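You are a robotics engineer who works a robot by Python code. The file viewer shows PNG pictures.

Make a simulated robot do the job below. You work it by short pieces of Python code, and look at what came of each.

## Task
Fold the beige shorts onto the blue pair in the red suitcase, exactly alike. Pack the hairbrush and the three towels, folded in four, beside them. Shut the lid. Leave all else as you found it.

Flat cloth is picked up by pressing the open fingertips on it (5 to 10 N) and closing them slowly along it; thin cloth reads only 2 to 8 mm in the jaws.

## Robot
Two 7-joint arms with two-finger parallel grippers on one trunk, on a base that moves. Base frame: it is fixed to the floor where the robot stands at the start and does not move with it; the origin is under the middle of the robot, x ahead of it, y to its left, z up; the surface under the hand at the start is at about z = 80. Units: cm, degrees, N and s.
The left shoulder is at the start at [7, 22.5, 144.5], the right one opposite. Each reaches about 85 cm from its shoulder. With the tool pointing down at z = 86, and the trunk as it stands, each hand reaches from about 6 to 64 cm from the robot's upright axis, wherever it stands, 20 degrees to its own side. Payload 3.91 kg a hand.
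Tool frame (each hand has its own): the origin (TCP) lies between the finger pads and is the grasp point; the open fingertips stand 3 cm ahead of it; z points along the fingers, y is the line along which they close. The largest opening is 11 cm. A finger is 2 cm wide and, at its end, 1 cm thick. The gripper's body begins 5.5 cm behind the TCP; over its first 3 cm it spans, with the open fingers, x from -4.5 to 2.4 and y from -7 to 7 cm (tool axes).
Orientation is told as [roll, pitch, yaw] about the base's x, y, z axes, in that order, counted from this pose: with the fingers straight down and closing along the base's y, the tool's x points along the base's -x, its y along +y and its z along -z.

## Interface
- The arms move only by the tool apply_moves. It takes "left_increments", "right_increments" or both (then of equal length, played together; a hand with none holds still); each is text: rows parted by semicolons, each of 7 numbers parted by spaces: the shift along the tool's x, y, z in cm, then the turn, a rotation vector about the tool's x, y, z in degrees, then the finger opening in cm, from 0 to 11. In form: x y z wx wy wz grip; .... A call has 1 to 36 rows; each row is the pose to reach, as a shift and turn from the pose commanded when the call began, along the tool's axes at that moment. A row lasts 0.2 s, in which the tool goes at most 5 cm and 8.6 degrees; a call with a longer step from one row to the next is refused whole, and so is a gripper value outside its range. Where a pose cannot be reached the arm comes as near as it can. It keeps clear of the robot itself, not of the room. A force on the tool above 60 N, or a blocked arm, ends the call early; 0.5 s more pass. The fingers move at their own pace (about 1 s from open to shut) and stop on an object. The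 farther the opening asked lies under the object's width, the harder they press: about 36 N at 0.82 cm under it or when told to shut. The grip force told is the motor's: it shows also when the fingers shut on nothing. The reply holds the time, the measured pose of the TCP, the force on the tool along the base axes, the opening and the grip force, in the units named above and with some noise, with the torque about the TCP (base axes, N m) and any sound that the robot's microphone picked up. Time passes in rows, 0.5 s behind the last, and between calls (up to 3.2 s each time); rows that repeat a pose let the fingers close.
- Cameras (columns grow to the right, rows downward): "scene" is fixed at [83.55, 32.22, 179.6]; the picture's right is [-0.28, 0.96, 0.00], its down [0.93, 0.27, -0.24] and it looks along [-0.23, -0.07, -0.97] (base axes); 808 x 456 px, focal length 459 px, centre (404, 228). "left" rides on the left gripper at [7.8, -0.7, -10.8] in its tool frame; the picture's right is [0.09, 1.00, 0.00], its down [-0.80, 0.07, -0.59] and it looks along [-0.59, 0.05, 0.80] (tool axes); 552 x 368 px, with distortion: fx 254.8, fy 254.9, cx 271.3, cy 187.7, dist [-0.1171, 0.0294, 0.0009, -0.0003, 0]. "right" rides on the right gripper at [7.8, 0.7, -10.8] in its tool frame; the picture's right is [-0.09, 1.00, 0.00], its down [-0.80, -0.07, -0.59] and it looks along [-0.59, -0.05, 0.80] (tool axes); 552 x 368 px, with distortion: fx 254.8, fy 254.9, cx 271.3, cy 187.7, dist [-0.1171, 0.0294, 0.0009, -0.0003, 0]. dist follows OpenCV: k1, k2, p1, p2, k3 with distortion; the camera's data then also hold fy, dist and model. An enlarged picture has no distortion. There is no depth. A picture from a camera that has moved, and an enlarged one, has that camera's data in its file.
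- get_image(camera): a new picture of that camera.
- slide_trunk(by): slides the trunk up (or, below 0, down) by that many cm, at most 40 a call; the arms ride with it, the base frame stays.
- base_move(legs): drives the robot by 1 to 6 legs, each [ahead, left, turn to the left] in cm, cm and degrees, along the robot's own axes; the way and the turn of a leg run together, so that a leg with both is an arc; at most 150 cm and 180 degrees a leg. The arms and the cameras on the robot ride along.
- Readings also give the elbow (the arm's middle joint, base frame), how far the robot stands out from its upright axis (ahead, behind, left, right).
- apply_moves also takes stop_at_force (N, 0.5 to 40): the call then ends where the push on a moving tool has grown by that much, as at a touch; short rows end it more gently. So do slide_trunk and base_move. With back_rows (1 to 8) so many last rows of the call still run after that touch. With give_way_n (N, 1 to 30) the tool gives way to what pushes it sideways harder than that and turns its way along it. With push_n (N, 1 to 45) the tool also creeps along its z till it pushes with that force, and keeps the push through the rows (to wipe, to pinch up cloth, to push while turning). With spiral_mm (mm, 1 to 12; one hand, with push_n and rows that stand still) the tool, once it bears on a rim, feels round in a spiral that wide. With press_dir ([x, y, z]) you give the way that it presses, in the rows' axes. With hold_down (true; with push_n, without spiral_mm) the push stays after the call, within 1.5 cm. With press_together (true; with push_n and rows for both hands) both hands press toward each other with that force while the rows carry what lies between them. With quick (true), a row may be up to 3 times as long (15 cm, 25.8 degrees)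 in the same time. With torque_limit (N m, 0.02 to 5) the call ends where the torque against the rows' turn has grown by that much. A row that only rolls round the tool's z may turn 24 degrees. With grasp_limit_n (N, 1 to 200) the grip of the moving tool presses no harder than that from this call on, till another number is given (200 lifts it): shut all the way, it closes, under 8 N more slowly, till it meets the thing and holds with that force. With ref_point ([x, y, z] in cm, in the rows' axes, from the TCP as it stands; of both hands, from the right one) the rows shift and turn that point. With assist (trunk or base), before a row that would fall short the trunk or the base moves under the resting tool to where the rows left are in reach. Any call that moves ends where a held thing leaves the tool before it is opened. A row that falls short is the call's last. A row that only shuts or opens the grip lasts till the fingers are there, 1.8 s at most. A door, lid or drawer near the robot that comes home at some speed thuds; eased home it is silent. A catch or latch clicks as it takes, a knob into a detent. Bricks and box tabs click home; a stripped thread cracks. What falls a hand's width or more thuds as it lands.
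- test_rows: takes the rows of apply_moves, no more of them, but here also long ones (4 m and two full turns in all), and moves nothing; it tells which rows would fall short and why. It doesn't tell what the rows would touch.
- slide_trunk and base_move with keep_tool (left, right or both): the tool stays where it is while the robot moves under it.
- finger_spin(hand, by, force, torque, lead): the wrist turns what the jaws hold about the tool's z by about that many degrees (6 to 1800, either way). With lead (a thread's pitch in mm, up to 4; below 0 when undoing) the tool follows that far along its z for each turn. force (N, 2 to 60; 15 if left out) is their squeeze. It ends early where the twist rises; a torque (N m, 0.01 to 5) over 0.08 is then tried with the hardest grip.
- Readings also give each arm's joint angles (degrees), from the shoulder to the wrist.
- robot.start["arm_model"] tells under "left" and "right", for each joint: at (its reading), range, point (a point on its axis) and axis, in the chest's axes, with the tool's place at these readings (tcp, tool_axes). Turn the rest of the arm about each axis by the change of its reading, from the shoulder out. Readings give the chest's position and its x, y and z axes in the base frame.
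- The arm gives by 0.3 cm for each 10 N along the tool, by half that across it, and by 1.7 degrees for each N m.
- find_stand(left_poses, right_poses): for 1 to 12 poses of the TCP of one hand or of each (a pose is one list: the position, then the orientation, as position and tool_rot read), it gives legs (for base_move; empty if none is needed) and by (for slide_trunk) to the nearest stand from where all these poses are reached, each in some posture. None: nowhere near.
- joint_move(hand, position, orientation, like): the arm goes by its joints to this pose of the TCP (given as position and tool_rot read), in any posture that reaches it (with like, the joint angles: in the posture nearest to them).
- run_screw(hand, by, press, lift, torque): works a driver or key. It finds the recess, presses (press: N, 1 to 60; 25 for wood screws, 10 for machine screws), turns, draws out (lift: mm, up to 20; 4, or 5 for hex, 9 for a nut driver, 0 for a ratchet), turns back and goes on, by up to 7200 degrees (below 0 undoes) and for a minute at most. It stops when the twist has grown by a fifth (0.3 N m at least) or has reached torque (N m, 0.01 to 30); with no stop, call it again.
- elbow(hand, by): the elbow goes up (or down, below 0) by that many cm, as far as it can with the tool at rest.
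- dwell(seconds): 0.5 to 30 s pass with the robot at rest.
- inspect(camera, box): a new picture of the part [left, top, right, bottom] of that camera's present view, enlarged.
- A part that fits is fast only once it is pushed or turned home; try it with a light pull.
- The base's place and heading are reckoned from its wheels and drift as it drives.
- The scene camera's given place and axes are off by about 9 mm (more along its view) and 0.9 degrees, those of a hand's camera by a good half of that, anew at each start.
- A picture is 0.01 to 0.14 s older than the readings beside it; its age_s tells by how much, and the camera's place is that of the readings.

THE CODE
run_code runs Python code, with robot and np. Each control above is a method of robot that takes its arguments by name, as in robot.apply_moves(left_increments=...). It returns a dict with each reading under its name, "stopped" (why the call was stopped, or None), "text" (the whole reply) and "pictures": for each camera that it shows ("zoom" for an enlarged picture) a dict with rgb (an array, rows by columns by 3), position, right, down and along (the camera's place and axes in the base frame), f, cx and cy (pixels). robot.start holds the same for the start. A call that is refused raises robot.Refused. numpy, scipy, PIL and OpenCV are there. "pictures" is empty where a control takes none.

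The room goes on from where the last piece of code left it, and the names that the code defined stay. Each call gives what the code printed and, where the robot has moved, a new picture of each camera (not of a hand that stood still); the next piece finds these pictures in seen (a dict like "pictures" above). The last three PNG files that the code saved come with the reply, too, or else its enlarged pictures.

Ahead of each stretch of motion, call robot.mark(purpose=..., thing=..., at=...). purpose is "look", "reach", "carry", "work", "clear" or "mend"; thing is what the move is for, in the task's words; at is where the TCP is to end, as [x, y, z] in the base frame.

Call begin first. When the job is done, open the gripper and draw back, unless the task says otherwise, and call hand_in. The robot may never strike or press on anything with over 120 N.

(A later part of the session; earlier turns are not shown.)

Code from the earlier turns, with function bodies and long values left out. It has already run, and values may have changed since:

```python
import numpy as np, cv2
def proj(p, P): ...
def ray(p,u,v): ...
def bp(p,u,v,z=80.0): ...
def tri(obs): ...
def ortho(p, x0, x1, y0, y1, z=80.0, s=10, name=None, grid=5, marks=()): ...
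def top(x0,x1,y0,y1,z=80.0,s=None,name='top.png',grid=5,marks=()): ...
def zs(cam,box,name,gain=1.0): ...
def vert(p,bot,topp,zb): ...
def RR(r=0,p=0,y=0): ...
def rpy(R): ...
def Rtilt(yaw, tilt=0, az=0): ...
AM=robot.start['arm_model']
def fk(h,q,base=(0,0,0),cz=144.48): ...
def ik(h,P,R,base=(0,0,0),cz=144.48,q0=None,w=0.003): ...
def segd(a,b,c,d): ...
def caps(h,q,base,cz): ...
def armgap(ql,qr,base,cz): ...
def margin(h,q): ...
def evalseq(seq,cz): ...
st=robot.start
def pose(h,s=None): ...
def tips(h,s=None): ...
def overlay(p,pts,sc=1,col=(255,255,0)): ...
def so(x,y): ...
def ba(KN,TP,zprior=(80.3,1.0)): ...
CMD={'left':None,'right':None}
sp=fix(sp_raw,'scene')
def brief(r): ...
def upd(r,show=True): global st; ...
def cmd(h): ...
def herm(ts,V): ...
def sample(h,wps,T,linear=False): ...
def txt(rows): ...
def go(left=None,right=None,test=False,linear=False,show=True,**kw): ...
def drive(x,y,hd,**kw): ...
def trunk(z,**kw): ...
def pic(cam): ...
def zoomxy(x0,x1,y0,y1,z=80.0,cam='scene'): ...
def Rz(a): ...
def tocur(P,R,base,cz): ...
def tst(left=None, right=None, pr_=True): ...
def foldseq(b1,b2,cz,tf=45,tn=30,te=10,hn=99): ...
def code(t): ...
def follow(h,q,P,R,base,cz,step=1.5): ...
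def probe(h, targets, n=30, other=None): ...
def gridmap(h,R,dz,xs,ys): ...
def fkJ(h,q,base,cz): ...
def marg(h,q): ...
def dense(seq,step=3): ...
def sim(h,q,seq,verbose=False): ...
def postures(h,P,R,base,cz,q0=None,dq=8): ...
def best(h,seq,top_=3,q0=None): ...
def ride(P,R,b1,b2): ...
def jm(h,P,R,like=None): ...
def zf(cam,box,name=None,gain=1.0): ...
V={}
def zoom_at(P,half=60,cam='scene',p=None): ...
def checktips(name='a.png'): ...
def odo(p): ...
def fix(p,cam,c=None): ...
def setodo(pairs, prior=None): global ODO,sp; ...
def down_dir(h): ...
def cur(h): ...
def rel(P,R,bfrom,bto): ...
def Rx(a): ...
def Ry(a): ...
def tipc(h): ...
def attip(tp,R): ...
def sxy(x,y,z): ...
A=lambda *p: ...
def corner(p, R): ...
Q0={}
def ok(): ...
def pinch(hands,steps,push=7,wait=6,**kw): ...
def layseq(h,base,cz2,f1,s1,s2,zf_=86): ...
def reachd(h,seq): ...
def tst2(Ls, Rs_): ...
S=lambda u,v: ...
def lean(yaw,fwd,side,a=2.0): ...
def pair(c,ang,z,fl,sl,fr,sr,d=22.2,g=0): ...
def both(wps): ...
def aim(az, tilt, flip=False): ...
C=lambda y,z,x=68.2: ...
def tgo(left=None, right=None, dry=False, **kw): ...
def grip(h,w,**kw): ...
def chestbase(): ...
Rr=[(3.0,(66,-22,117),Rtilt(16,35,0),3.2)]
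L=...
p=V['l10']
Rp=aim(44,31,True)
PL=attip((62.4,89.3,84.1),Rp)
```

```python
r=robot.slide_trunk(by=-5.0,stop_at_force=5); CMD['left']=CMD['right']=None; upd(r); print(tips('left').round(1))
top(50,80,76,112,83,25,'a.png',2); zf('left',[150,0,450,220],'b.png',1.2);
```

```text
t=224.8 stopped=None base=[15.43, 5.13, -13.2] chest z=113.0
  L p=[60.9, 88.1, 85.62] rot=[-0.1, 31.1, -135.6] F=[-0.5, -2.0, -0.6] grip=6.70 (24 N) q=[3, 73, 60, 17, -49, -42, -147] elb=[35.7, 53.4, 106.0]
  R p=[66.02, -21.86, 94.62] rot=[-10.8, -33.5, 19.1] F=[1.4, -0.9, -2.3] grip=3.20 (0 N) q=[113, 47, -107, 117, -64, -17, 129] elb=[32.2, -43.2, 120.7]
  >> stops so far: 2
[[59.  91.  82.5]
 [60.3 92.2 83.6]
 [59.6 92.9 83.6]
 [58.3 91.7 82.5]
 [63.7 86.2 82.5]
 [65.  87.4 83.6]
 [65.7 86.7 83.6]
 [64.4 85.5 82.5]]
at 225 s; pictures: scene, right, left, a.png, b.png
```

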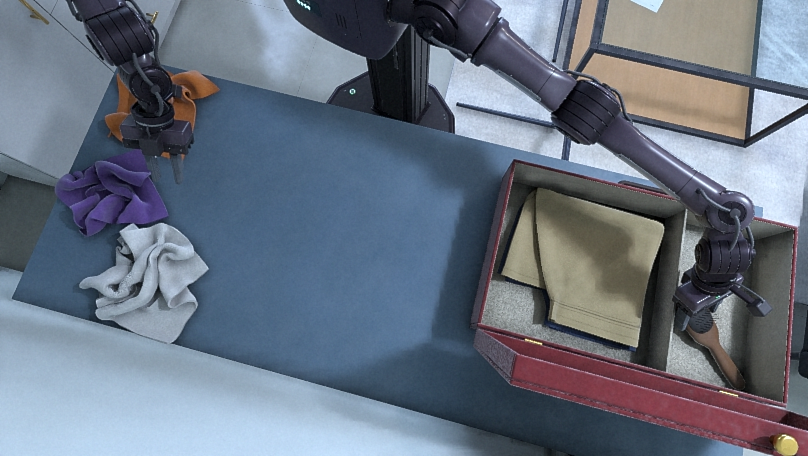

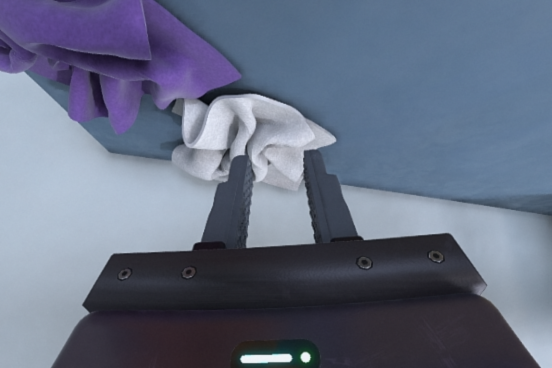

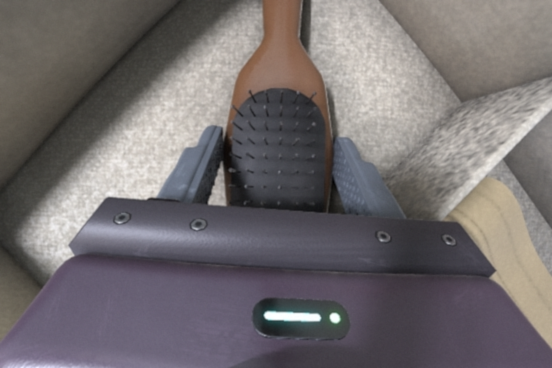

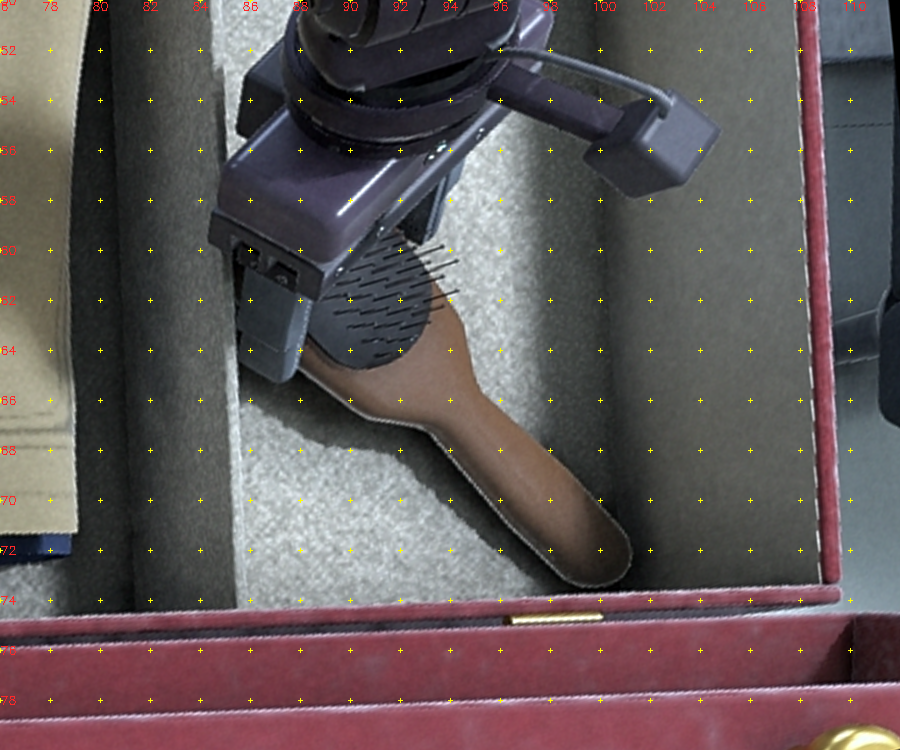

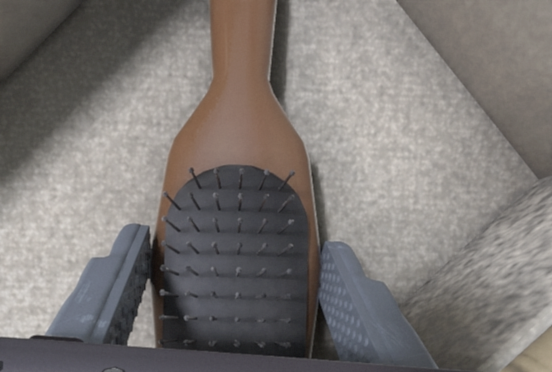

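```python
robot.mark(purpose='clear',thing='hairbrush',at=[61,88,108])
grip('left',7.8); ok()
trunk(136); ok()
top(38,80,76,112,81,20,'a.png',2); zf('left',[100,0,450,220],'b.png',1.2);
```

```text
t=225.7 stopped=None base=[15.43, 5.13, -13.2] chest z=113.0
  L p=[60.82, 88.15, 85.54] rot=[0.5, 31.0, -135.3] F=[-0.9, 0.5, -0.9] grip=7.74 (0 N) q=[4, 74, 60, 16, -49, -42, -148] elb=[35.7, 53.4, 106.1]
  R p=[66.04, -21.87, 94.6] rot=[-10.8, -33.4, 19.2] F=[2.2, -0.1, -2.4] grip=3.20 (0 N) q=[113, 47, -107, 117, -63, -17, 129] elb=[32.2, -43.3, 120.7]
  >> left joints allow a turn about the tool's z of: [40.0, -360.0] | stops so far: 2
t=229.0 stopped=None base=[15.43, 5.13, -13.2] chest z=136.0
  L p=[60.83, 88.03, 108.49] rot=[0.3, 31.0, -135.4] F=[0.9, -1.7, -4.4] grip=7.78 (0 N) q=[4, 74, 61, 15, -49, -42, -149] elb=[35.7, 53.5, 129.4]
  R p=[66.0, -21.98, 117.53] rot=[-10.8, -33.5, 19.2] F=[2.3, -0.6, -3.5] grip=3.20 (0 N) q=[113, 47, -107, 118, -64, -17, 130] elb=[32.2, -43.3, 143.8]
  >> stops so far: 2
at 229 s; pictures: scene, right, left, a.png, b.png
```

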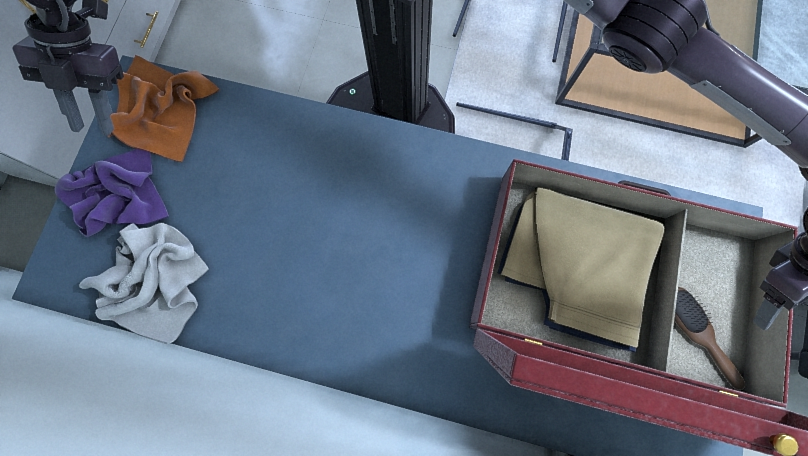

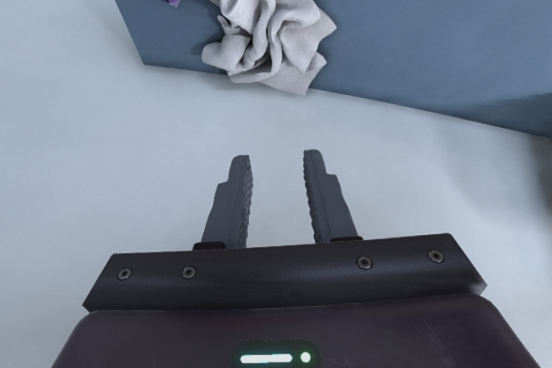

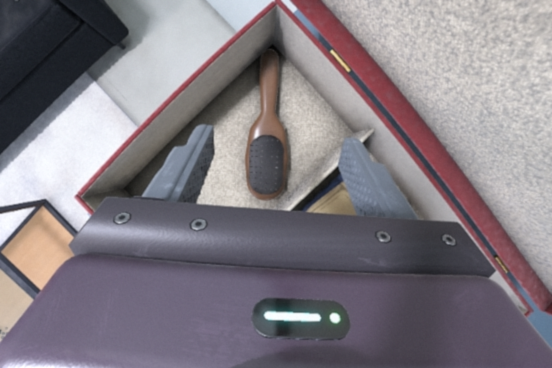

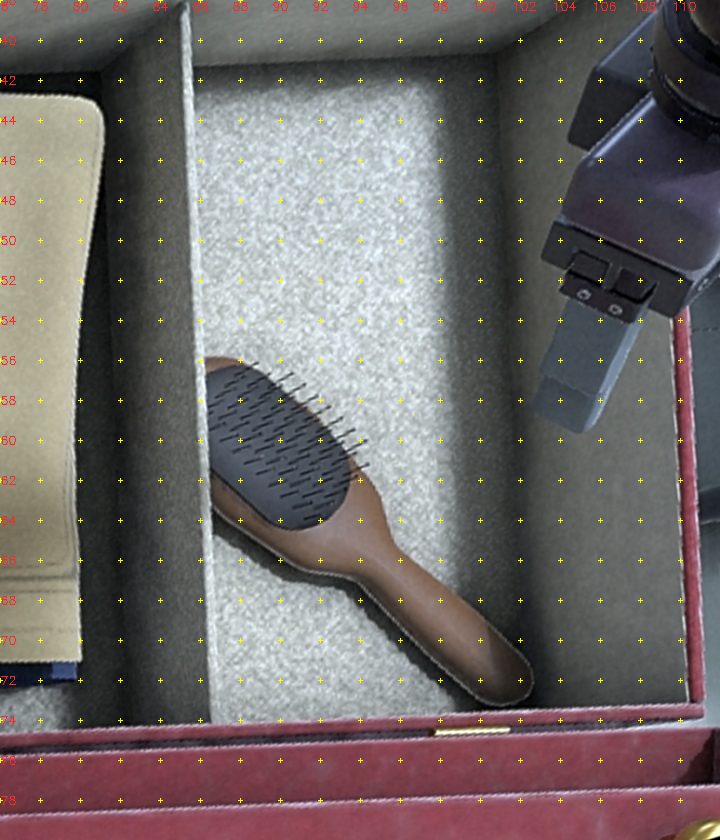

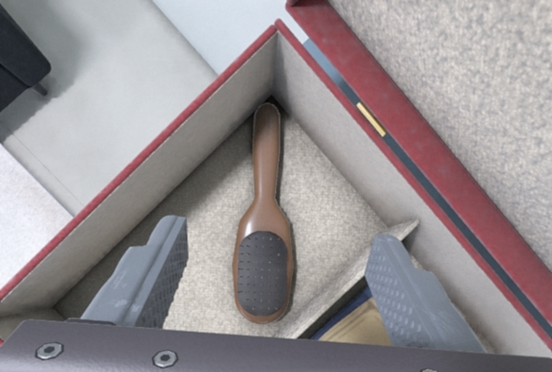

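```python
top(33,64,-58,-22,80.4,name='a.png',grid=2)
def towelseq(h,pick,yaw0,base,cz,c=(46,-8),ang=8):
    s=1 if h=='left' else -1; v=Rz(ang)@[0,13.5*s,0]; u=Rz(ang)@[1,0,0]
    def e(d,z,f): R=lean(-90*s,f,0,ang); return (attip(np.r_[c,z]+v+u*d,R),R,base,cz)
    P=np.array(pick,float)
    return [(P+[0,0,7],Rtilt(yaw0),base,cz),(P,Rtilt(yaw0),base,cz),(P+[0,3,12],Rtilt(yaw0),base,cz),e(2,111,12),e(0,108,10),e(10,101,0),e(19,93,0),e(10,89,25),e(3,82,42),e(0,90,30)]
for base,cz in (((5,-35,20),138),((5,-30,15),140),((8,-30,20),142)):
    print(base,cz)
    Q0['left']=best('left',towelseq('left',(41,-28.5,83.3),-52,base,cz),2); Q0['right']=best('right',towelseq('right',(58.3,-28.8,83.3),180,base,cz),2)
    print('  gap',armgap(Q0['left'],Q0['right'],base,cz))
```

```text
(5, -35, 20) 138
   left (-11.1, 'reach', '19/45') [  3.  -4. -45.  90.  -1. -95. -27.]
   left (-11.1, 'reach', '19/45') [  4.  -3. -46.  90.   5. -95. -31.]
   right (-11.9, 'reach', '17/42') [  16.   -3.   -9.   76.  -15.  -93. -136.]
   right (-11.9, 'reach', '17/42') [  16.   -3.   -8.   76.  -21.  -92. -131.]
  gap -0.25533879309377205
(5, -30, 15) 140
   right (0.0, 'j5', '7/42') [ 39.  14. -40.  57. -79. -56. -61.]
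   right (0.0, 'j5', '7/42') [ 41.  16. -45.  57. -79. -52. -58.]
Traceback (most recent call last):
  File "code100", line 11, in <module>
    print('  gap',armgap(Q0['left'],Q0['right'],base,cz))
                  ~~~~~~^^^^^^^^^^^^^^^^^^^^^^^^^^^^^^^^
  File "code9", line 37, in armgap
    return min(segd(a,b,c,d)-r1-r2 for a,b,r1 in caps('left',ql,base,cz) for c,d,r2 in caps('right',qr,base,cz))
                                                 ~~~~^^^^^^^^^^^^^^^^^^^
  File "code9", line 34, in caps
    p,R=fk(h,q,base,cz); T=p[-1]
        ~~^^^^^^^^^^^^^
  File "code9", line 18, in fk
    Ri=Rot.from_rotvec(a*np.radians(q[i]-m['at'][i])).as_matrix()
                                    ~^^^
TypeError: 'NoneType' object is not subscriptable
at 229 s; pictures: a.png
```

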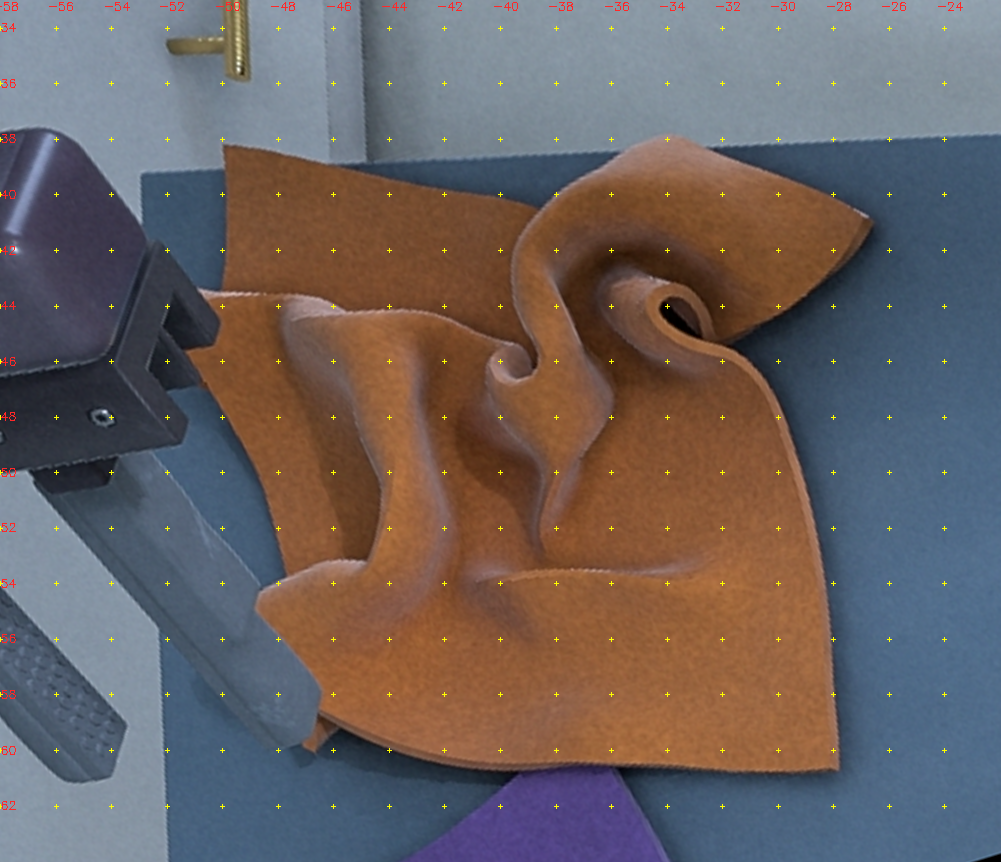

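```python
def postures(h,P,R,base,cz,q0=None,dq=9):
    P=np.array(P,float); lo,hi=np.array(AM[h]['range']).T
    seeds=([q0] if q0 is not None else [])+[s+[a] for s in ([85,25,-115,85,-55,-5],[10,25,-25,90,-20,-70]) for a in (0,-110,110)]
    out=[]
    for s in seeds:
        q,e=follow(h,np.array(s,float),P,R,base,cz,3)
        if e>0.1: continue
        if any(np.abs(q-o).max()<14 for o in out): continue
        out.append(q)
        for d in (1,-1):
            qq=q.copy(); prev=None
            for k in range(20):
                n=np.linalg.svd(fkJ(h,qq,base,cz)[0])[2][-1]
                n=n*(d*np.sign(n[1]) if prev is None else np.sign(n@prev)); prev=n
                qq,e=follow(h,qq+n*dq,P,R,base,cz)
                if e>0.1 or (np.minimum(qq-lo,hi-qq)<1).any(): break
                out.append(qq)
    return out
def towelseq(h,pick,yaw0,yawf,b1,b2,cz,c=(47,5),ang=-4):
    s=1 if h=='left' else -1; v=Rz(ang)@[0,13.5*s,0]; u=Rz(ang)@[1,0,0]
    def e(d,z,f): R=lean(yawf,f,0,ang); return ride(attip(np.r_[c,z]+v+u*d,R),R,b2,b1)+(b1,cz)
    P=np.array(pick,float)
    return [(P+[0,0,7],Rtilt(yaw0),b1,cz),(P,Rtilt(yaw0),b1,cz),(P+[0,0,8],Rtilt(yaw0),b1,cz),e(2,111,15),e(0,108,12),e(10,101,0),e(19,93,0),e(10,89,25),e(3,82,42),e(0,90,30)]
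bF=(9.5,9,-10)
for b1,cz in (((10,-8,-28),138),((8,-10,-22),140),((8,-5,-35),140),((8,-10,-28),143)):
    print(b1,cz)
    ql=best('left',towelseq('left',(59,-29.1,83.3),-177,-90,b1,bF,cz),2); qr=best('right',towelseq('right',(41.2,-28.9,83.3),128,-90,b1,bF,cz),2)
    if ql is not None and qr is not None: print('  gap',armgap(ql,qr,b1,cz))
```

```text
(10, -8, -28) 138
   left (0.0, 'j5', '15/40') [  78.    4. -117.   56.  -60.    5.   -2.]
   left (0.0, 'j5', '14/40') [  75.    5. -112.   55.  -63.    1.   -6.]
   right (0.0, 'j3', '40/45') [  78.   15. -118.   95.  -60.  -14.   12.]
   right (0.0, 'j3', '41/45') [  73.   17. -112.   94.  -64.  -17.   10.]
  gap 5.248742894454448
(8, -10, -22) 140
   left (0.0, 'j5', '8/41') [ 48.  -3. -45.  35. -67. -57. -57.]
   left (0.0, 'j5', '8/41') [ 49.  -3. -46.  35. -67. -56. -57.]
   right (1.3, 'j3', '41/45') [  63.   21. -101.   90.  -68.  -25.    6.]
   right (0.0, 'j3', '40/45') [  75.   17. -118.   92.  -58.  -15.   14.]
  gap 5.242347851745057
(8, -5, -35) 140
   left (0.0, 'j5', '16/40') [  75.    7. -118.   50.  -58.    7.   -3.]
   left (0.0, 'j5', '15/40') [  73.    8. -113.   48.  -60.    3.   -7.]
   right (0.0, 'j3', '39/44') [  76.    7. -119.   81.  -58.   -9.    2.]
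   right (0.0, 'j3', '39/44') [  72.    9. -113.   80.  -62.  -13.   -1.]
  gap 5.251913758983134
(8, -10, -28) 143
   left (0.0, 'j5', '9/40') [ 46.   5. -49.  39. -66. -50. -53.]
   left (0.0, 'j5', '9/40') [ 43.   4. -43.  40. -64. -55. -57.]
   right (2.6, 'j5', '18/45') [ 56.  14. -97.  78. -67. -29.  -5.]
   right (0.0, 'j3', '39/45') [  71.    8. -119.   81.  -56.  -14.    8.]
  gap 5.242370506651573
at 229 s; pictures: none, as the robot has not moved
```

```python
p=pic('scene')
from PIL import Image
Image.fromarray(p['rgb']).resize((1616,912),Image.LANCZOS).save('scene.png')
top(30,102,-60,45,z=80.3,name='top.png')
```

```text
at 229 s; pictures: scene.png, top.png
```

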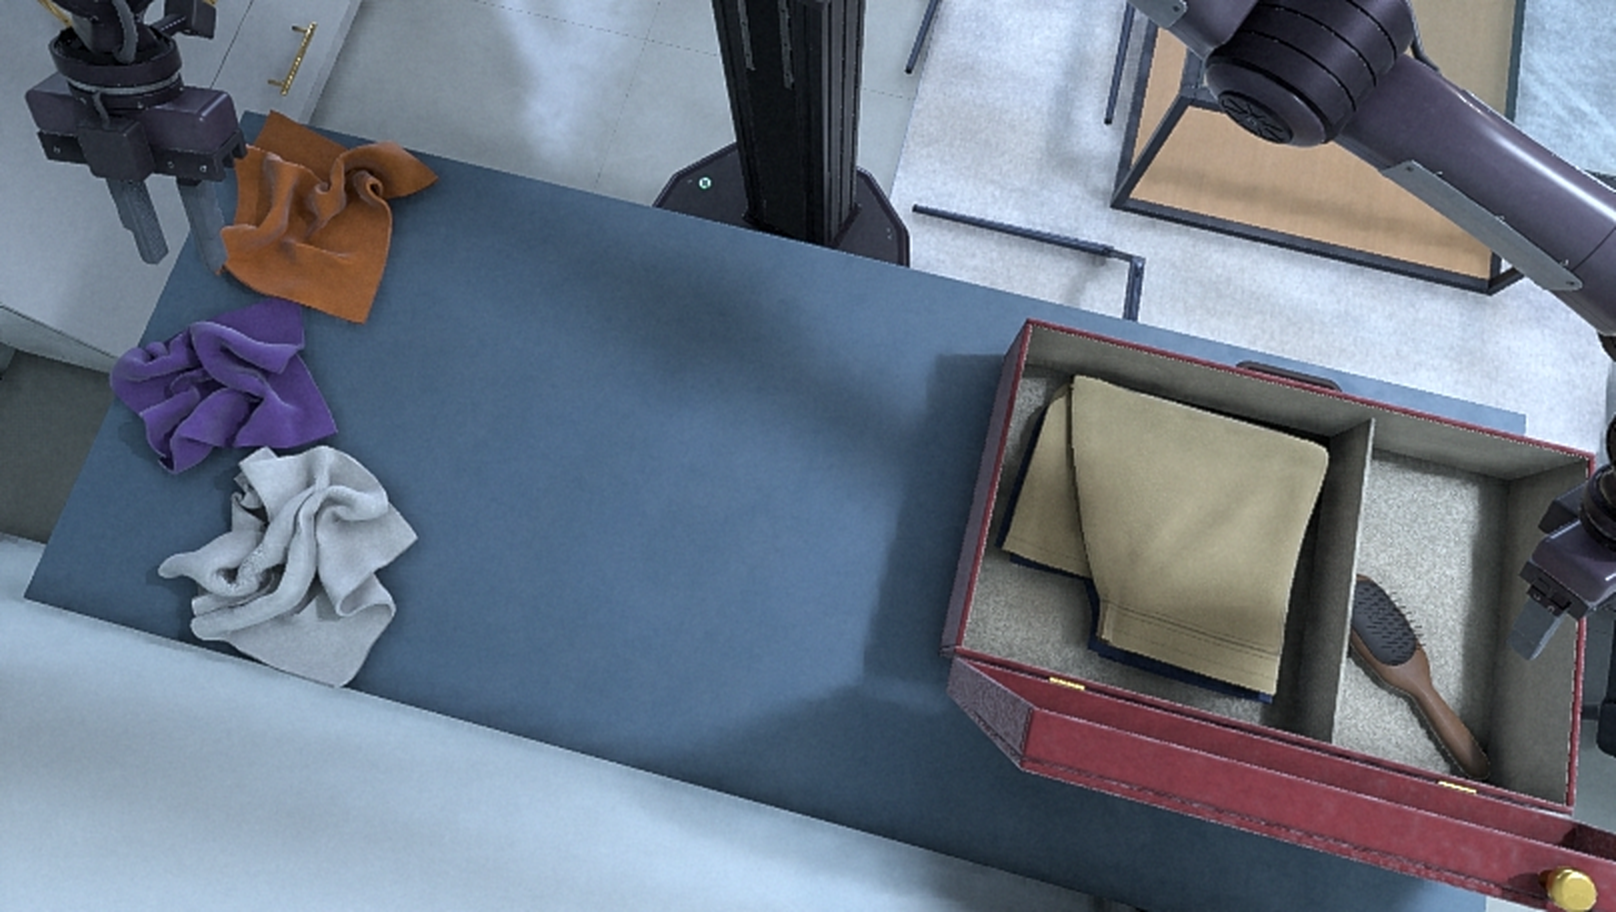

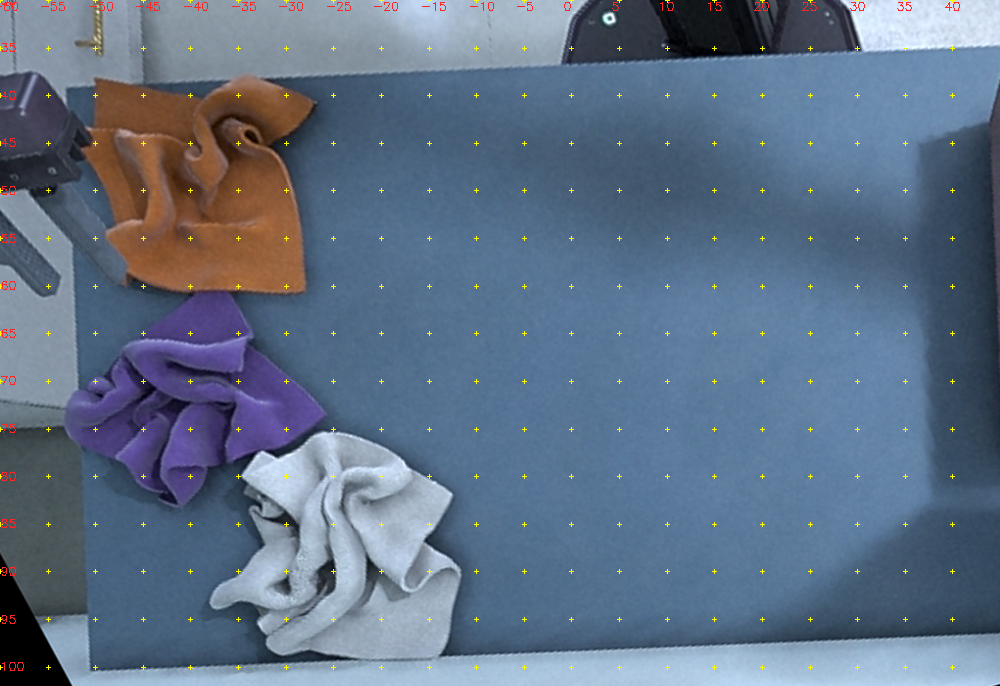

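```python
z1=zf('scene',[100,45,230,175],'z1.png',1.2)
z2=zf('scene',[45,130,185,250],'z2.png',1.3)
z3=zf('scene',[70,210,220,355],'z3.png',0.8)
print(z1['rgb'].shape)
```

```text
(456, 808, 3)
at 229 s; pictures: z1.png, z2.png, z3.png
```

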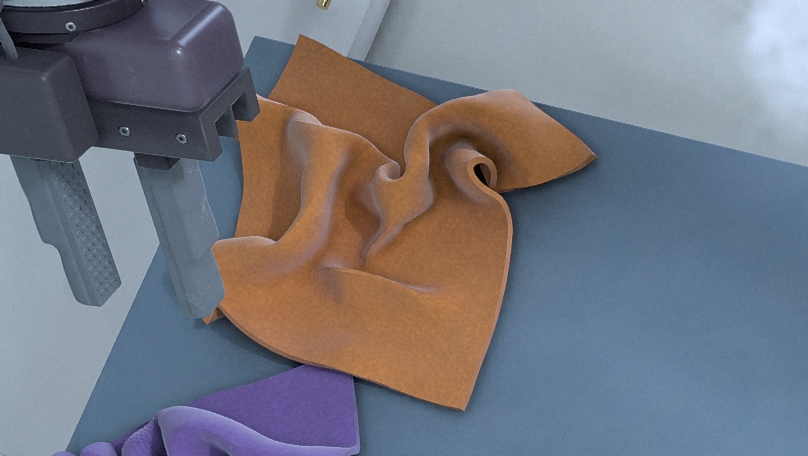

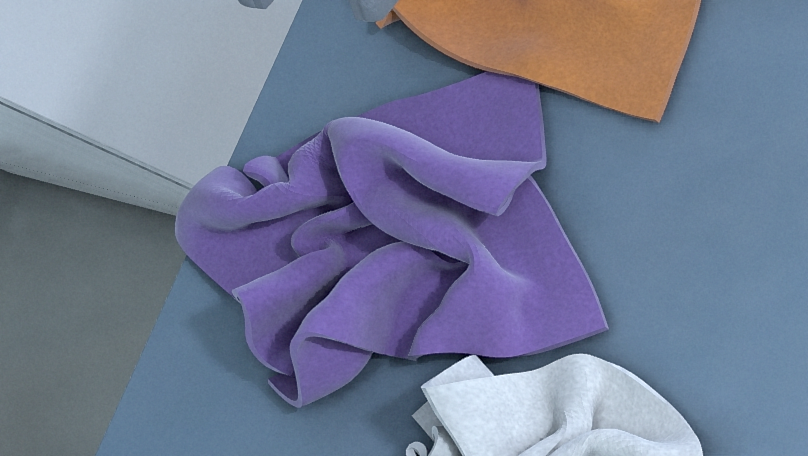

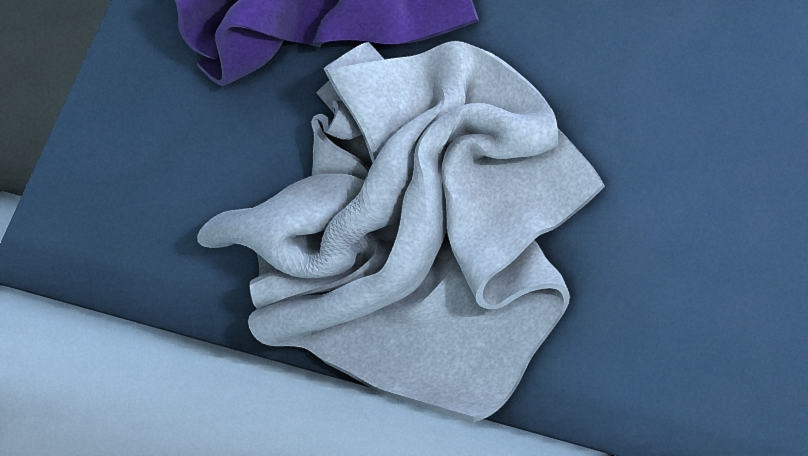

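```python
print(AM['left']['range'],AM['right']['range'])
b2=(9.5,12,-10)
for b1 in [(9,-9,-30),(8,-10,-25),(10,-6,-35),(8,-14,-20)]:
  for cz in (138,142):
    print(b1,cz)
    sl=towelseq('left',(59,-29.1,83.3),-177,-90,b1,b2,cz); sr=towelseq('right',(41.2,-28.9,83.3),128,-90,b1,b2,cz)
    ql=best('left',sl,1); qr=best('right',sr,1)
    sr2=towelseq('right',(41.2,-28.9,83.3),-52,90,b1,b2,cz); qr2=best('right',sr2,1)
    if ql is not None and qr is not None: print('   gap',round(armgap(ql,qr,b1,cz),1), None if qr2 is None else round(armgap(ql,qr2,b1,cz),1))
```

```text
[[-66.0, 170.0], [-23.0, 147.0], [-147.0, 147.0], [2.0, 144.0], [-84.0, 84.0], [-115.0, 115.0], [-172.0, 172.0]] [[-66.0, 170.0], [-23.0, 147.0], [-147.0, 147.0], [2.0, 144.0], [-84.0, 84.0], [-115.0, 115.0], [-172.0, 172.0]]
(9, -9, -30) 138
   left (2.7, 'j3', '36/40') [  84.    6. -128.   63.  -52.   11.    5.]
   right (0.9, 'j5', '18/44') [  65.   15. -101.   88.  -72.  -23.    4.]
   right (-11.2, 'reach', '10/44') [  87.    4. -129.   92.  -50.   -5. -160.]
   gap 5.2 5.2
(9, -9, -30) 142
   left (1.7, 'j5', '16/40') [  76.    4. -125.   53.  -52.    9.   -1.]
   right (2.3, 'j5', '17/44') [ 57.  14. -97.  81. -69. -29.  -5.]
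   right (0.0, 'j5', '10/44') [ 49.  15. -86.  80. -74. -37. 170.]
   gap 5.2 5.2
(8, -10, -25) 138
   left (2.9, 'j3', '36/40') [  82.   -1. -129.   55.  -52.   15.    1.]
   right (0.6, 'j5', '19/45') [  65.   18. -100.   90.  -71.  -24.    7.]
   right (-13.4, 'reach', '11/45') [  87.    8. -129.   94.  -50.   -6. -158.]
   gap 5.2 5.2
(8, -10, -25) 142
   left (0.0, 'j5', '8/40') [ 46.   0. -45.  37. -64. -56. -58.]
   right (2.1, 'j5', '18/45') [ 57.  18. -97.  83. -69. -29.  -1.]
   right (0.0, 'j5', '8/45') [ 43.  18. -77.  81. -76. -42. 169.]
   gap 5.2 5.2
(10, -6, -35) 138
   left (2.7, 'j3', '36/40') [  84.    9. -128.   64.  -52.   10.    9.]
   right (1.9, 'j5', '19/44') [  66.   14. -102.   86.  -71.  -22.   -2.]
   right (0.0, 'j7', '6/44') [ 55.  15. -87.  84. -79. -32. 172.]
   gap 5.2 5.2
(10, -6, -35) 142
   left (2.0, 'j5', '16/40') [  76.    7. -124.   55.  -52.    8.    3.]
   right (3.3, 'j5', '17/44') [ 58.  13. -98.  79. -68. -27. -10.]
   right (1.1, 'j7', '6/44') [ 58.  13. -98.  79. -68. -27. 170.]
   gap 5.2 5.2
(8, -14, -20) 138
   left (2.8, 'j3', '36/40') [  83.   -1. -130.   58.  -52.   14.   -1.]
   right (0.0, 'j3', '40/45') [  76.   14. -116.   95.  -62.  -16.   22.]
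   right (-14.1, 'cam', '13/45') [  0.   5. -46.  98.  40. -96.  38.]
   gap 5.2 5.2
(8, -14, -20) 142
   left (0.5, 'torso', '3/40') [  77.   -4. -132.   49.  -49.   15.   -3.]
   right (1.7, 'j3', '41/45') [  59.   17. -102.   86.  -67.  -28.    8.]
   right (-7.4, 'cam', '13/45') [ -2.   1. -41.  91.  40. -89.  33.]
   gap 5.2 5.2
at 229 s; pictures: none, as the robot has not moved
```

```python
b1=(10,-7,-32); cz1=141
cb=chestbase(); cz0=st['chest position'][2]
sl=towelseq('left',(59,-29.1,83.3),-177,-90,b1,b2,cz1); sr=towelseq('right',(41.2,-28.9,83.3),128,-90,b1,b2,cz1)
# hover a little higher and on the way in
sl[0]=(np.array([58,-27,93.]),)+sl[0][1:]; sr[0]=(np.array([41,-28,93.]),)+sr[0][1:]
qL=best('left',sl,4); qR=best('right',sr,4)
q0=np.array(st['left_joint angles']); q0r=np.array(st['right_joint angles'])
print('direct joint path left')
for s in np.linspace(0,1,9):
    p,R=fk('left',q0*(1-s)+qL*s,cb,cz0); print(np.round(p[-1],0),np.round(p[3],0))
print('direct joint path right')
for s in np.linspace(0,1,5):
    p,R=fk('right',q0r*(1-s)+qR*s,cb,cz0); print(np.round(p[-1],0),np.round(p[3],0))
PL,RL=fk('left',qL,cb,cz0); PL=PL[-1]
P0,R0_=pose('left')
seq=[(P0,R0_,cb,cz0),(np.array([55,65,108.]),aim(35,35,True),cb,cz0),(np.array([60,30,102.]),Rtilt(-160,20,0),cb,cz0),(PL,RL,cb,cz0)]
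w,Q=sim('left',q0,seq,True); print(w); print(sim('left',Q[-1],sl,True)[0])
PR,RR_=fk('right',qR,cb,cz0); PR=PR[-1]; print(PR,rpy(RR_))
P0,R0_=pose('right')
w,Q=sim('right',q0r,[(P0,R0_,cb,cz0),(PR,RR_,cb,cz0)],True); print(w); print(sim('right',Q[-1],sr,True)[0])
```

```text
left (1.5, 'j3', '37/41') [  84.   10. -128.   69.  -51.    7.    9.]
   left (1.3, 'j5', '17/41') [  81.   12. -122.   68.  -55.    4.    5.]
   left (0.2, 'j3', '37/41') [  87.    8. -133.   70.  -47.   11.   13.]
   left (0.0, 'j5', '17/41') [  78.   13. -117.   67.  -59.    1.    2.]
   right (1.3, 'j5', '18/45') [ 61.  16. -96.  88. -74. -27.  -1.]
   right (0.3, 'j3', '41/45') [  65.   15. -102.   89.  -71.  -24.    2.]
   right (0.0, 'j3', '39/45') [  77.   11. -118.   91.  -60.  -13.   10.]
   right (0.0, 'j3', '40/45') [  73.   13. -112.   90.  -64.  -16.    7.]
direct joint path left
[ 60.  88. 108.] [ 37.  51. 130.]
[ 68.  81. 101.] [ 40.  49. 126.]
[78. 69. 96.] [ 43.  46. 123.]
[86. 52. 93.] [ 47.  43. 121.]
[91. 32. 93.] [ 50.  38. 121.]
[89. 13. 93.] [ 54.  33. 122.]
[82.  0. 93.] [ 56.  29. 124.]
[74. -5. 91.] [ 58.  24. 128.]
[69. -1. 88.] [ 59.  20. 132.]
direct joint path right
[ 66. -22. 119.] [ 34. -45. 144.]
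[ 66. -20. 111.] [ 38. -43. 140.]
[ 64. -17. 103.] [ 42. -40. 134.]
[ 59. -12.  95.] [ 43. -37. 128.]
[53. -7. 88.] [ 42. -33. 121.]
     [ 60.8  88.  108.5] [   8.   75.   59.   14.  -46.  -44. -153.] 4 j4 elb [ 38.  51. 130.]
     [ 55.  65. 108.] [-37.  33.  78. 103. -78. -40. -98.] 6 j5 elb [ 19.  44. 117.]
     [ 60.  30. 102.] [-28.  59.  21. 130. -82. -39. -37.] 2 j5 elb [ 30.  50. 122.]
     [68.9 -0.5 88. ] [ 52.  15. -66.  60. -79. -36. -22.] 5 j5 elb [ 54.  24. 119.]
(0.0, 'j5', '11/33')
     [ 58. -27.  93.] [ 52.  15. -67.  59. -79. -36. -23.] 5 j5 elb [ 51.   1. 124.]
     [ 59.  -29.1  83.3] [ 51.   0. -72.  26. -58. -29. -44.] 12 torso elb [ 47.  -6. 123.]
     [ 59.  -29.1  91.3] [ 54.  10. -68.  48. -74. -35. -29.] 10 j5 elb [ 50.  -2. 124.]
     [ 49.2 -15.9 113.9] [  96.   41. -100.  131.  -84.  -15.   96.] 0 j5 elb [ 58.  11. 143.]
     [ 47.5 -15.1 110.9] [  93.   40. -102.  131.  -82.  -17.   96.] 2 j5 elb [ 58.  11. 142.]
     [ 57.1 -19.8 104. ] [  86.   34. -105.   96.  -73.   -5.   67.] 11 j5 elb [ 58.   8. 139.]
     [ 65.1 -23.7  96. ] [  79.   20. -110.   62.  -64.    2.   50.] 20 j5 elb [ 56.   1. 135.]
     [ 55.9 -19.2  91.7] [  73.   34. -119.   99.  -41.  -43.   62.] 28 j3 elb [ 57.   8. 132.]
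     [ 49.  -15.8  84.2] [  64.   21. -144.   96.   -3.  -68.   56.] 3 j3 elb [ 54.   3. 127.]
     [ 46.7 -14.7  92.6] [  60.   41. -116.  115.  -34.  -66.   56.] 29 j4 elb [ 55.  13. 129.]
(0.0, 'j5', '10/41')
[53.16856531 -6.97099368 88.01026675] [-1.55303055e-04 -3.85648015e-04  1.46799904e+02]
     [ 66.  -22.  117.5] [ 111.   47. -107.  118.  -63.  -17.  130.] 21 j5 elb [ 34. -45. 144.]
     [53.2 -7.  88. ] [  89.    2. -134.   94.  -46.   -3.   21.] 13 j3 elb [ 48. -27. 134.]
(13.0, 'j3', '16/17')
     [ 41. -28.  93.] [  89.    2. -134.   94.  -46.   -3.   21.] 13 j3 elb [ 30. -45. 139.]
     [ 41.2 -28.9  83.3] [  76.   -3. -141.   76.  -39.   -3.   14.] 6 j3 elb [ 30. -43. 132.]
     [ 41.2 -28.9  91.3] [  87.    2. -136.   91.  -44.   -3.   19.] 11 j3 elb [ 30. -45. 138.]
     [ 37.3 -40.2 113.9] [ 138.   21. -147.  131.  -37.   -0.  -92.] 0 j3 elb [ 16. -49. 161.]
     [ 35.7 -39.4 110.9] [ 132.   21. -147.  131.  -37.   -3.  -92.] 0 j3 elb [ 18. -50. 159.]
     [ 45.2 -44.1 104. ] [ 113.   12. -147.   95.  -37.   19. -106.] 0 j3 elb [ 25. -49. 151.]
     [ 53.3 -48.   96. ] [  92.    2. -147.   58.  -38.   28. -117.] 0 j3 elb [ 29. -46. 140.]
     [ 44.1 -43.5  91.7] [  91.   17. -147.   96.  -24.  -27. -112.] 0 j3 elb [ 24. -52. 140.]
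     [ 37.1 -40.1  84.2] [  66.   25. -147.   94.   17.  -56. -149.] 0 j3 elb [ 18. -53. 128.]
     [ 34.9 -39.   92.6] [  72.   43. -128.  115.  -19.  -54. -142.] 19 j3 elb [ 12. -58. 133.]
(0.0, 'j3', '18/45')
at 229 s; pictures: none, as the robot has not moved
```

```python
def towelseq(h,pick,yaw0,yawf,b1,b2,cz,c=(47,5),ang=-4,f0=25):
    s=1 if h=='left' else -1; v=Rz(ang)@[0,13.5*s,0]; u=Rz(ang)@[1,0,0]
    def e(d,z,f): R=lean(yawf,f,0,ang); return ride(attip(np.r_[c,z]+v+u*d,R),R,b2,b1)+(b1,cz)
    P=np.array(pick,float)
    return [(P+[0,0,9],Rtilt(yaw0),b1,cz),(P,Rtilt(yaw0),b1,cz),(P+[0,0,8],Rtilt(yaw0),b1,cz),e(2,111,f0),e(0,108,f0),e(10,101,f0-5),e(17,95,f0-5),e(10,89,30),e(3,82,42),e(0,90,30)]
for cz in (136,139):
    sl=towelseq('left',(59,-29.1,83.3),-177,-90,b1,b2,cz); sr=towelseq('right',(41.2,-28.9,83.3),128,-90,b1,b2,cz)
    PL,RL=ride(sl[0][0],sl[0][1],b1,cb); PR,RR_=ride(sr[0][0],sr[0][1],b1,cb)
    P0,R0_=pose('left')
    seq=[(P0,R0_,cb,cz0),(np.array([58,62,106.]),aim(30,30,True),cb,cz0),(np.array([66,30,99.]),Rtilt(-160,18,0),cb,cz0),(PL,RL,cb,cz0)]
    w,Q=sim('left',q0,seq,True); print(w); print(sim('left',Q[-1],sl,True)[0])
    P0,R0_=pose('right')
    w,Q=sim('right',q0r,[(P0,R0_,cb,cz0),(PR,RR_,cb,cz0)],True); print(w); print(sim('right',Q[-1],sr,True)[0])
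```

```text
[ 60.8  88.  108.5] [   8.   75.   59.   14.  -46.  -44. -153.] 4 j4 elb [ 38.  51. 130.]
     [ 58.  62. 106.] [-32.  37.  71. 100. -83. -41. -96.] 1 j5 elb [ 22.  45. 116.]
     [66. 30. 99.] [ -7.  54.   5. 113. -84. -43. -46.] 0 j5 elb [ 35.  47. 118.]
     [70.8 -2.2 92.3] [ 60.  13. -72.  58. -82. -29. -17.] 2 j5 elb [ 56.  22. 122.]
(0.0, 'j5', '10/34')
     [ 59.  -29.1  92.3] [ 60.  13. -72.  58. -82. -29. -17.] 2 j5 elb [ 53.  -1. 122.]
     [ 59.  -29.1  83.3] [ 56.   7. -77.  42. -68. -27. -30.] 16 j5 elb [ 50.  -3. 120.]
     [ 59.  -29.1  91.3] [ 60.  13. -72.  57. -81. -30. -18.] 3 j5 elb [ 52.  -1. 122.]
     [ 48.7 -15.7 113.7] [ 111.   38. -104.  140.  -84.  -14.  108.] 0 j5 elb [ 57.  10. 145.]
     [ 46.9 -14.8 110.7] [ 107.   34. -108.  142.  -84.  -21.  113.] 0 j5 elb [ 57.   8. 143.]
     [ 56.1 -19.3 103.8] [  98.   38. -113.  117.  -68.  -22.   82.] 16 j5 elb [ 58.  10. 139.]
     [ 62.4 -22.4  97.8] [  91.   33. -116.   97.  -57.  -21.   68.] 27 j5 elb [ 58.   7. 136.]
     [ 55.7 -19.1  91.6] [  83.   33. -125.  108.  -45.  -46.   72.] 22 j3 elb [ 58.   8. 132.]
     [ 49.  -15.8  84.2] [  73.   22. -143.  106.  -20.  -70.   71.] 4 j3 elb [ 56.   3. 126.]
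     [ 46.7 -14.7  92.6] [  62.   42. -107.  122.  -60.  -66.   75.] 22 j4 elb [ 55.  13. 124.]
(0.0, 'j5', '8/40')
     [ 66.  -22.  117.5] [ 111.   47. -107.  118.  -63.  -17.  130.] 21 j5 elb [ 34. -45. 144.]
     [53.9 -7.8 92.3] [  95.    5. -131.   99.  -49.   -1.   22.] 16 j3 elb [ 48. -29. 137.]
(16.2, 'j3', '16/17')
     [ 41.2 -28.9  92.3] [  95.    5. -131.   99.  -49.   -1.   22.] 16 j3 elb [ 29. -47. 137.]
     [ 41.2 -28.9  83.3] [  83.    0. -137.   85.  -43.   -4.   17.] 10 j3 elb [ 30. -44. 131.]
     [ 41.2 -28.9  91.3] [  94.    5. -132.   98.  -49.   -2.   21.] 15 j3 elb [ 29. -47. 137.]
     [ 36.9 -40.  113.7] [ 148.   23. -146.  139.  -38.   -6.  -87.] 1 j3 elb [ 12. -47. 159.]
     [ 35.1 -39.1 110.7] [ 143.   21. -147.  142.  -37.  -14.  -85.] 0 j3 elb [ 14. -48. 158.]
     [ 44.3 -43.6 103.8] [ 123.   18. -147.  115.  -34.   -7. -100.] 0 j3 elb [ 21. -50. 150.]
     [ 50.6 -46.7  97.8] [ 109.   13. -147.   94.  -31.   -3. -107.] 0 j3 elb [ 25. -50. 144.]
     [ 43.9 -43.4  91.6] [  99.   20. -147.  106.  -26.  -33. -110.] 0 j3 elb [ 23. -53. 139.]
     [ 37.1 -40.1  84.2] [  73.   30. -147.  105.   14.  -59. -150.] 0 j3 elb [ 18. -55. 127.]
     [ 34.9 -39.   92.6] [  74.   48. -121.  122.  -33.  -55. -135.] 22 j4 elb [ 10. -58. 129.]
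(0.0, 'j3', '24/44')
     [ 60.8  88.  108.5] [   8.   75.   59.   14.  -46.  -44. -153.] 4 j4 elb [ 38.  51. 130.]
     [ 58.  62. 106.] [-32.  37.  71. 100. -83. -41. -96.] 1 j5 elb [ 22.  45. 116.]
     [66. 30. 99.] [ -7.  54.   5. 113. -84. -43. -46.] 0 j5 elb [ 35.  47. 118.]
     [70.8 -2.2 92.3] [ 60.  13. -72.  58. -82. -29. -17.] 2 j5 elb [ 56.  22. 122.]
(0.0, 'j5', '10/34')
     [ 59.  -29.1  92.3] [ 59.  12. -73.  54. -78. -29. -21.] 6 j5 elb [ 52.  -2. 124.]
     [ 59.  -29.1  83.3] [ 54.   3. -78.  33. -63. -25. -35.] 16 torso elb [ 49.  -5. 122.]
     [ 59.  -29.1  91.3] [ 58.  11. -74.  52. -76. -29. -23.] 8 j5 elb [ 52.  -2. 124.]
     [ 48.7 -15.7 113.7] [ 104.   37. -106.  139.  -84.  -22.  107.] 0 j5 elb [ 57.  10. 145.]
     [ 46.9 -14.8 110.7] [ 100.   34. -110.  140.  -83.  -28.  112.] 1 j5 elb [ 58.   8. 143.]
     [ 56.1 -19.3 103.8] [  92.   38. -113.  114.  -66.  -27.   79.] 18 j5 elb [ 58.  10. 139.]
     [ 62.4 -22.4  97.8] [  86.   32. -116.   94.  -54.  -24.   65.] 30 j5 elb [ 58.   7. 136.]
     [ 55.7 -19.1  91.6] [  78.   33. -125.  104.  -39.  -47.   67.] 22 j3 elb [ 57.   8. 132.]
     [ 49.  -15.8  84.2] [  69.   20. -144.  100.  -11.  -69.   64.] 3 j3 elb [ 55.   2. 127.]
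     [ 46.7 -14.7  92.6] [  63.   41. -114.  118.  -44.  -66.   65.] 26 j4 elb [ 55.  13. 127.]
(0.0, 'j5', '10/40')
     [ 66.  -22.  117.5] [ 111.   47. -107.  118.  -63.  -17.  130.] 21 j5 elb [ 34. -45. 144.]
     [53.9 -7.8 92.3] [  95.    5. -131.   99.  -49.   -1.   22.] 16 j3 elb [ 48. -29. 137.]
(16.2, 'j3', '16/17')
     [ 41.2 -28.9  92.3] [  91.    4. -133.   95.  -47.   -2.   20.] 14 j3 elb [ 29. -46. 138.]
     [ 41.2 -28.9  83.3] [  78.   -1. -139.   80.  -40.   -4.   15.] 8 j3 elb [ 30. -43. 132.]
     [ 41.2 -28.9  91.3] [  90.    3. -134.   94.  -46.   -3.   20.] 13 j3 elb [ 29. -46. 138.]
     [ 36.9 -40.  113.7] [ 142.   21. -147.  138.  -37.  -12.  -88.] 0 j3 elb [ 15. -48. 160.]
     [ 35.1 -39.1 110.7] [ 135.   21. -147.  140.  -38.  -20.  -87.] 0 j3 elb [ 17. -49. 158.]
     [ 44.3 -43.6 103.8] [ 118.   18. -147.  112.  -34.  -10. -101.] 0 j3 elb [ 22. -51. 151.]
     [ 50.6 -46.7  97.8] [ 104.   13. -147.   91.  -30.   -5. -108.] 0 j3 elb [ 26. -50. 145.]
     [ 43.9 -43.4  91.6] [  93.   19. -147.  101.  -23.  -34. -113.] 0 j3 elb [ 24. -52. 139.]
     [ 37.1 -40.1  84.2] [  69.   27. -147.   98.   16.  -57. -150.] 0 j3 elb [ 18. -54. 128.]
     [ 34.9 -39.   92.6] [  73.   45. -126.  118.  -24.  -55. -140.] 21 j3 elb [ 11. -58. 131.]
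(0.0, 'j3', '20/44')
at 229 s; pictures: none, as the robot has not moved
```

```python
cb=chestbase()
hL=(np.array([58,-27.5,93.]),Rtilt(-177)); hR=(np.array([41.2,-27.5,93.]),Rtilt(128))
PL,RL=ride(*hL,b1,cb); PR,RR_=ride(*hR,b1,cb)
robot.mark(purpose='reach',thing='orange towel',at=[58,-27.5,93])
L=[(1.5,[58,62,106.],aim(30,30,True),6),(3.1,[66,30,99.],Rtilt(-160,18,0),4),(5.0,PL,RL,3.5)]
Rr=[(1.6,None,None,3.2),(5.0,PR,RR_,3.5)]
Rr=[(5.0,PR,RR_,3.5)]
tgo(L,Rr,dry=True)
```

```text
5.0 s every row is in reach
at 229 s; pictures: scene
```

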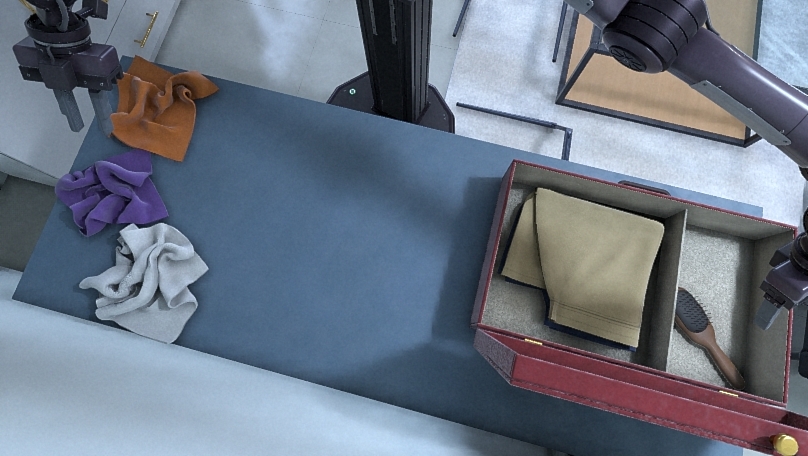

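```python
tgo(L,Rr); ok()
drive(*b1); ok()
checktips()
```

```text
t=235.5 stopped=None base=[15.43, 5.13, -13.2] chest z=135.9
  L p=[69.27, -0.77, 93.32] rot=[-0.2, -0.2, -157.8] F=[1.4, -1.2, -0.4] grip=3.49 (0 N) q=[72, 20, -90, 71, -77, -14, -4] elb=[56.2, 26.8, 126.7]
  R p=[53.06, -6.32, 93.14] rot=[0.0, 0.2, 146.9] F=[2.2, -1.1, -1.2] grip=3.49 (0 N) q=[97, 4, -129, 102, -52, -2, 25] elb=[46.1, -25.9, 138.3]
  >> left joints allow a turn about the tool's z of: [190.0, -180.0] | right joints allow a turn about the tool's z of: [170.0, -200.0] | stops so far: 2
drive took 2.1 s for 13.3 cm
t=237.6 stopped=None base=[10.26, -7.41, -32.7] chest z=135.8
  L p=[58.52, -30.42, 93.21] rot=[0.0, -0.4, -177.5] F=[-0.1, -0.1, 0.3] grip=3.49 (0 N) q=[72, 14, -92, 63, -77, -13, -7] elb=[54.6, -2.5, 126.6]
  R p=[41.78, -30.08, 93.02] rot=[0.2, 0.1, 127.8] F=[0.6, -1.2, -1.2] grip=3.49 (0 N) q=[97, 6, -130, 100, -50, 0, 22] elb=[28.3, -47.3, 138.0]
  >> stops so far: 2
at 238 s; pictures: scene, right, left, a.png
```

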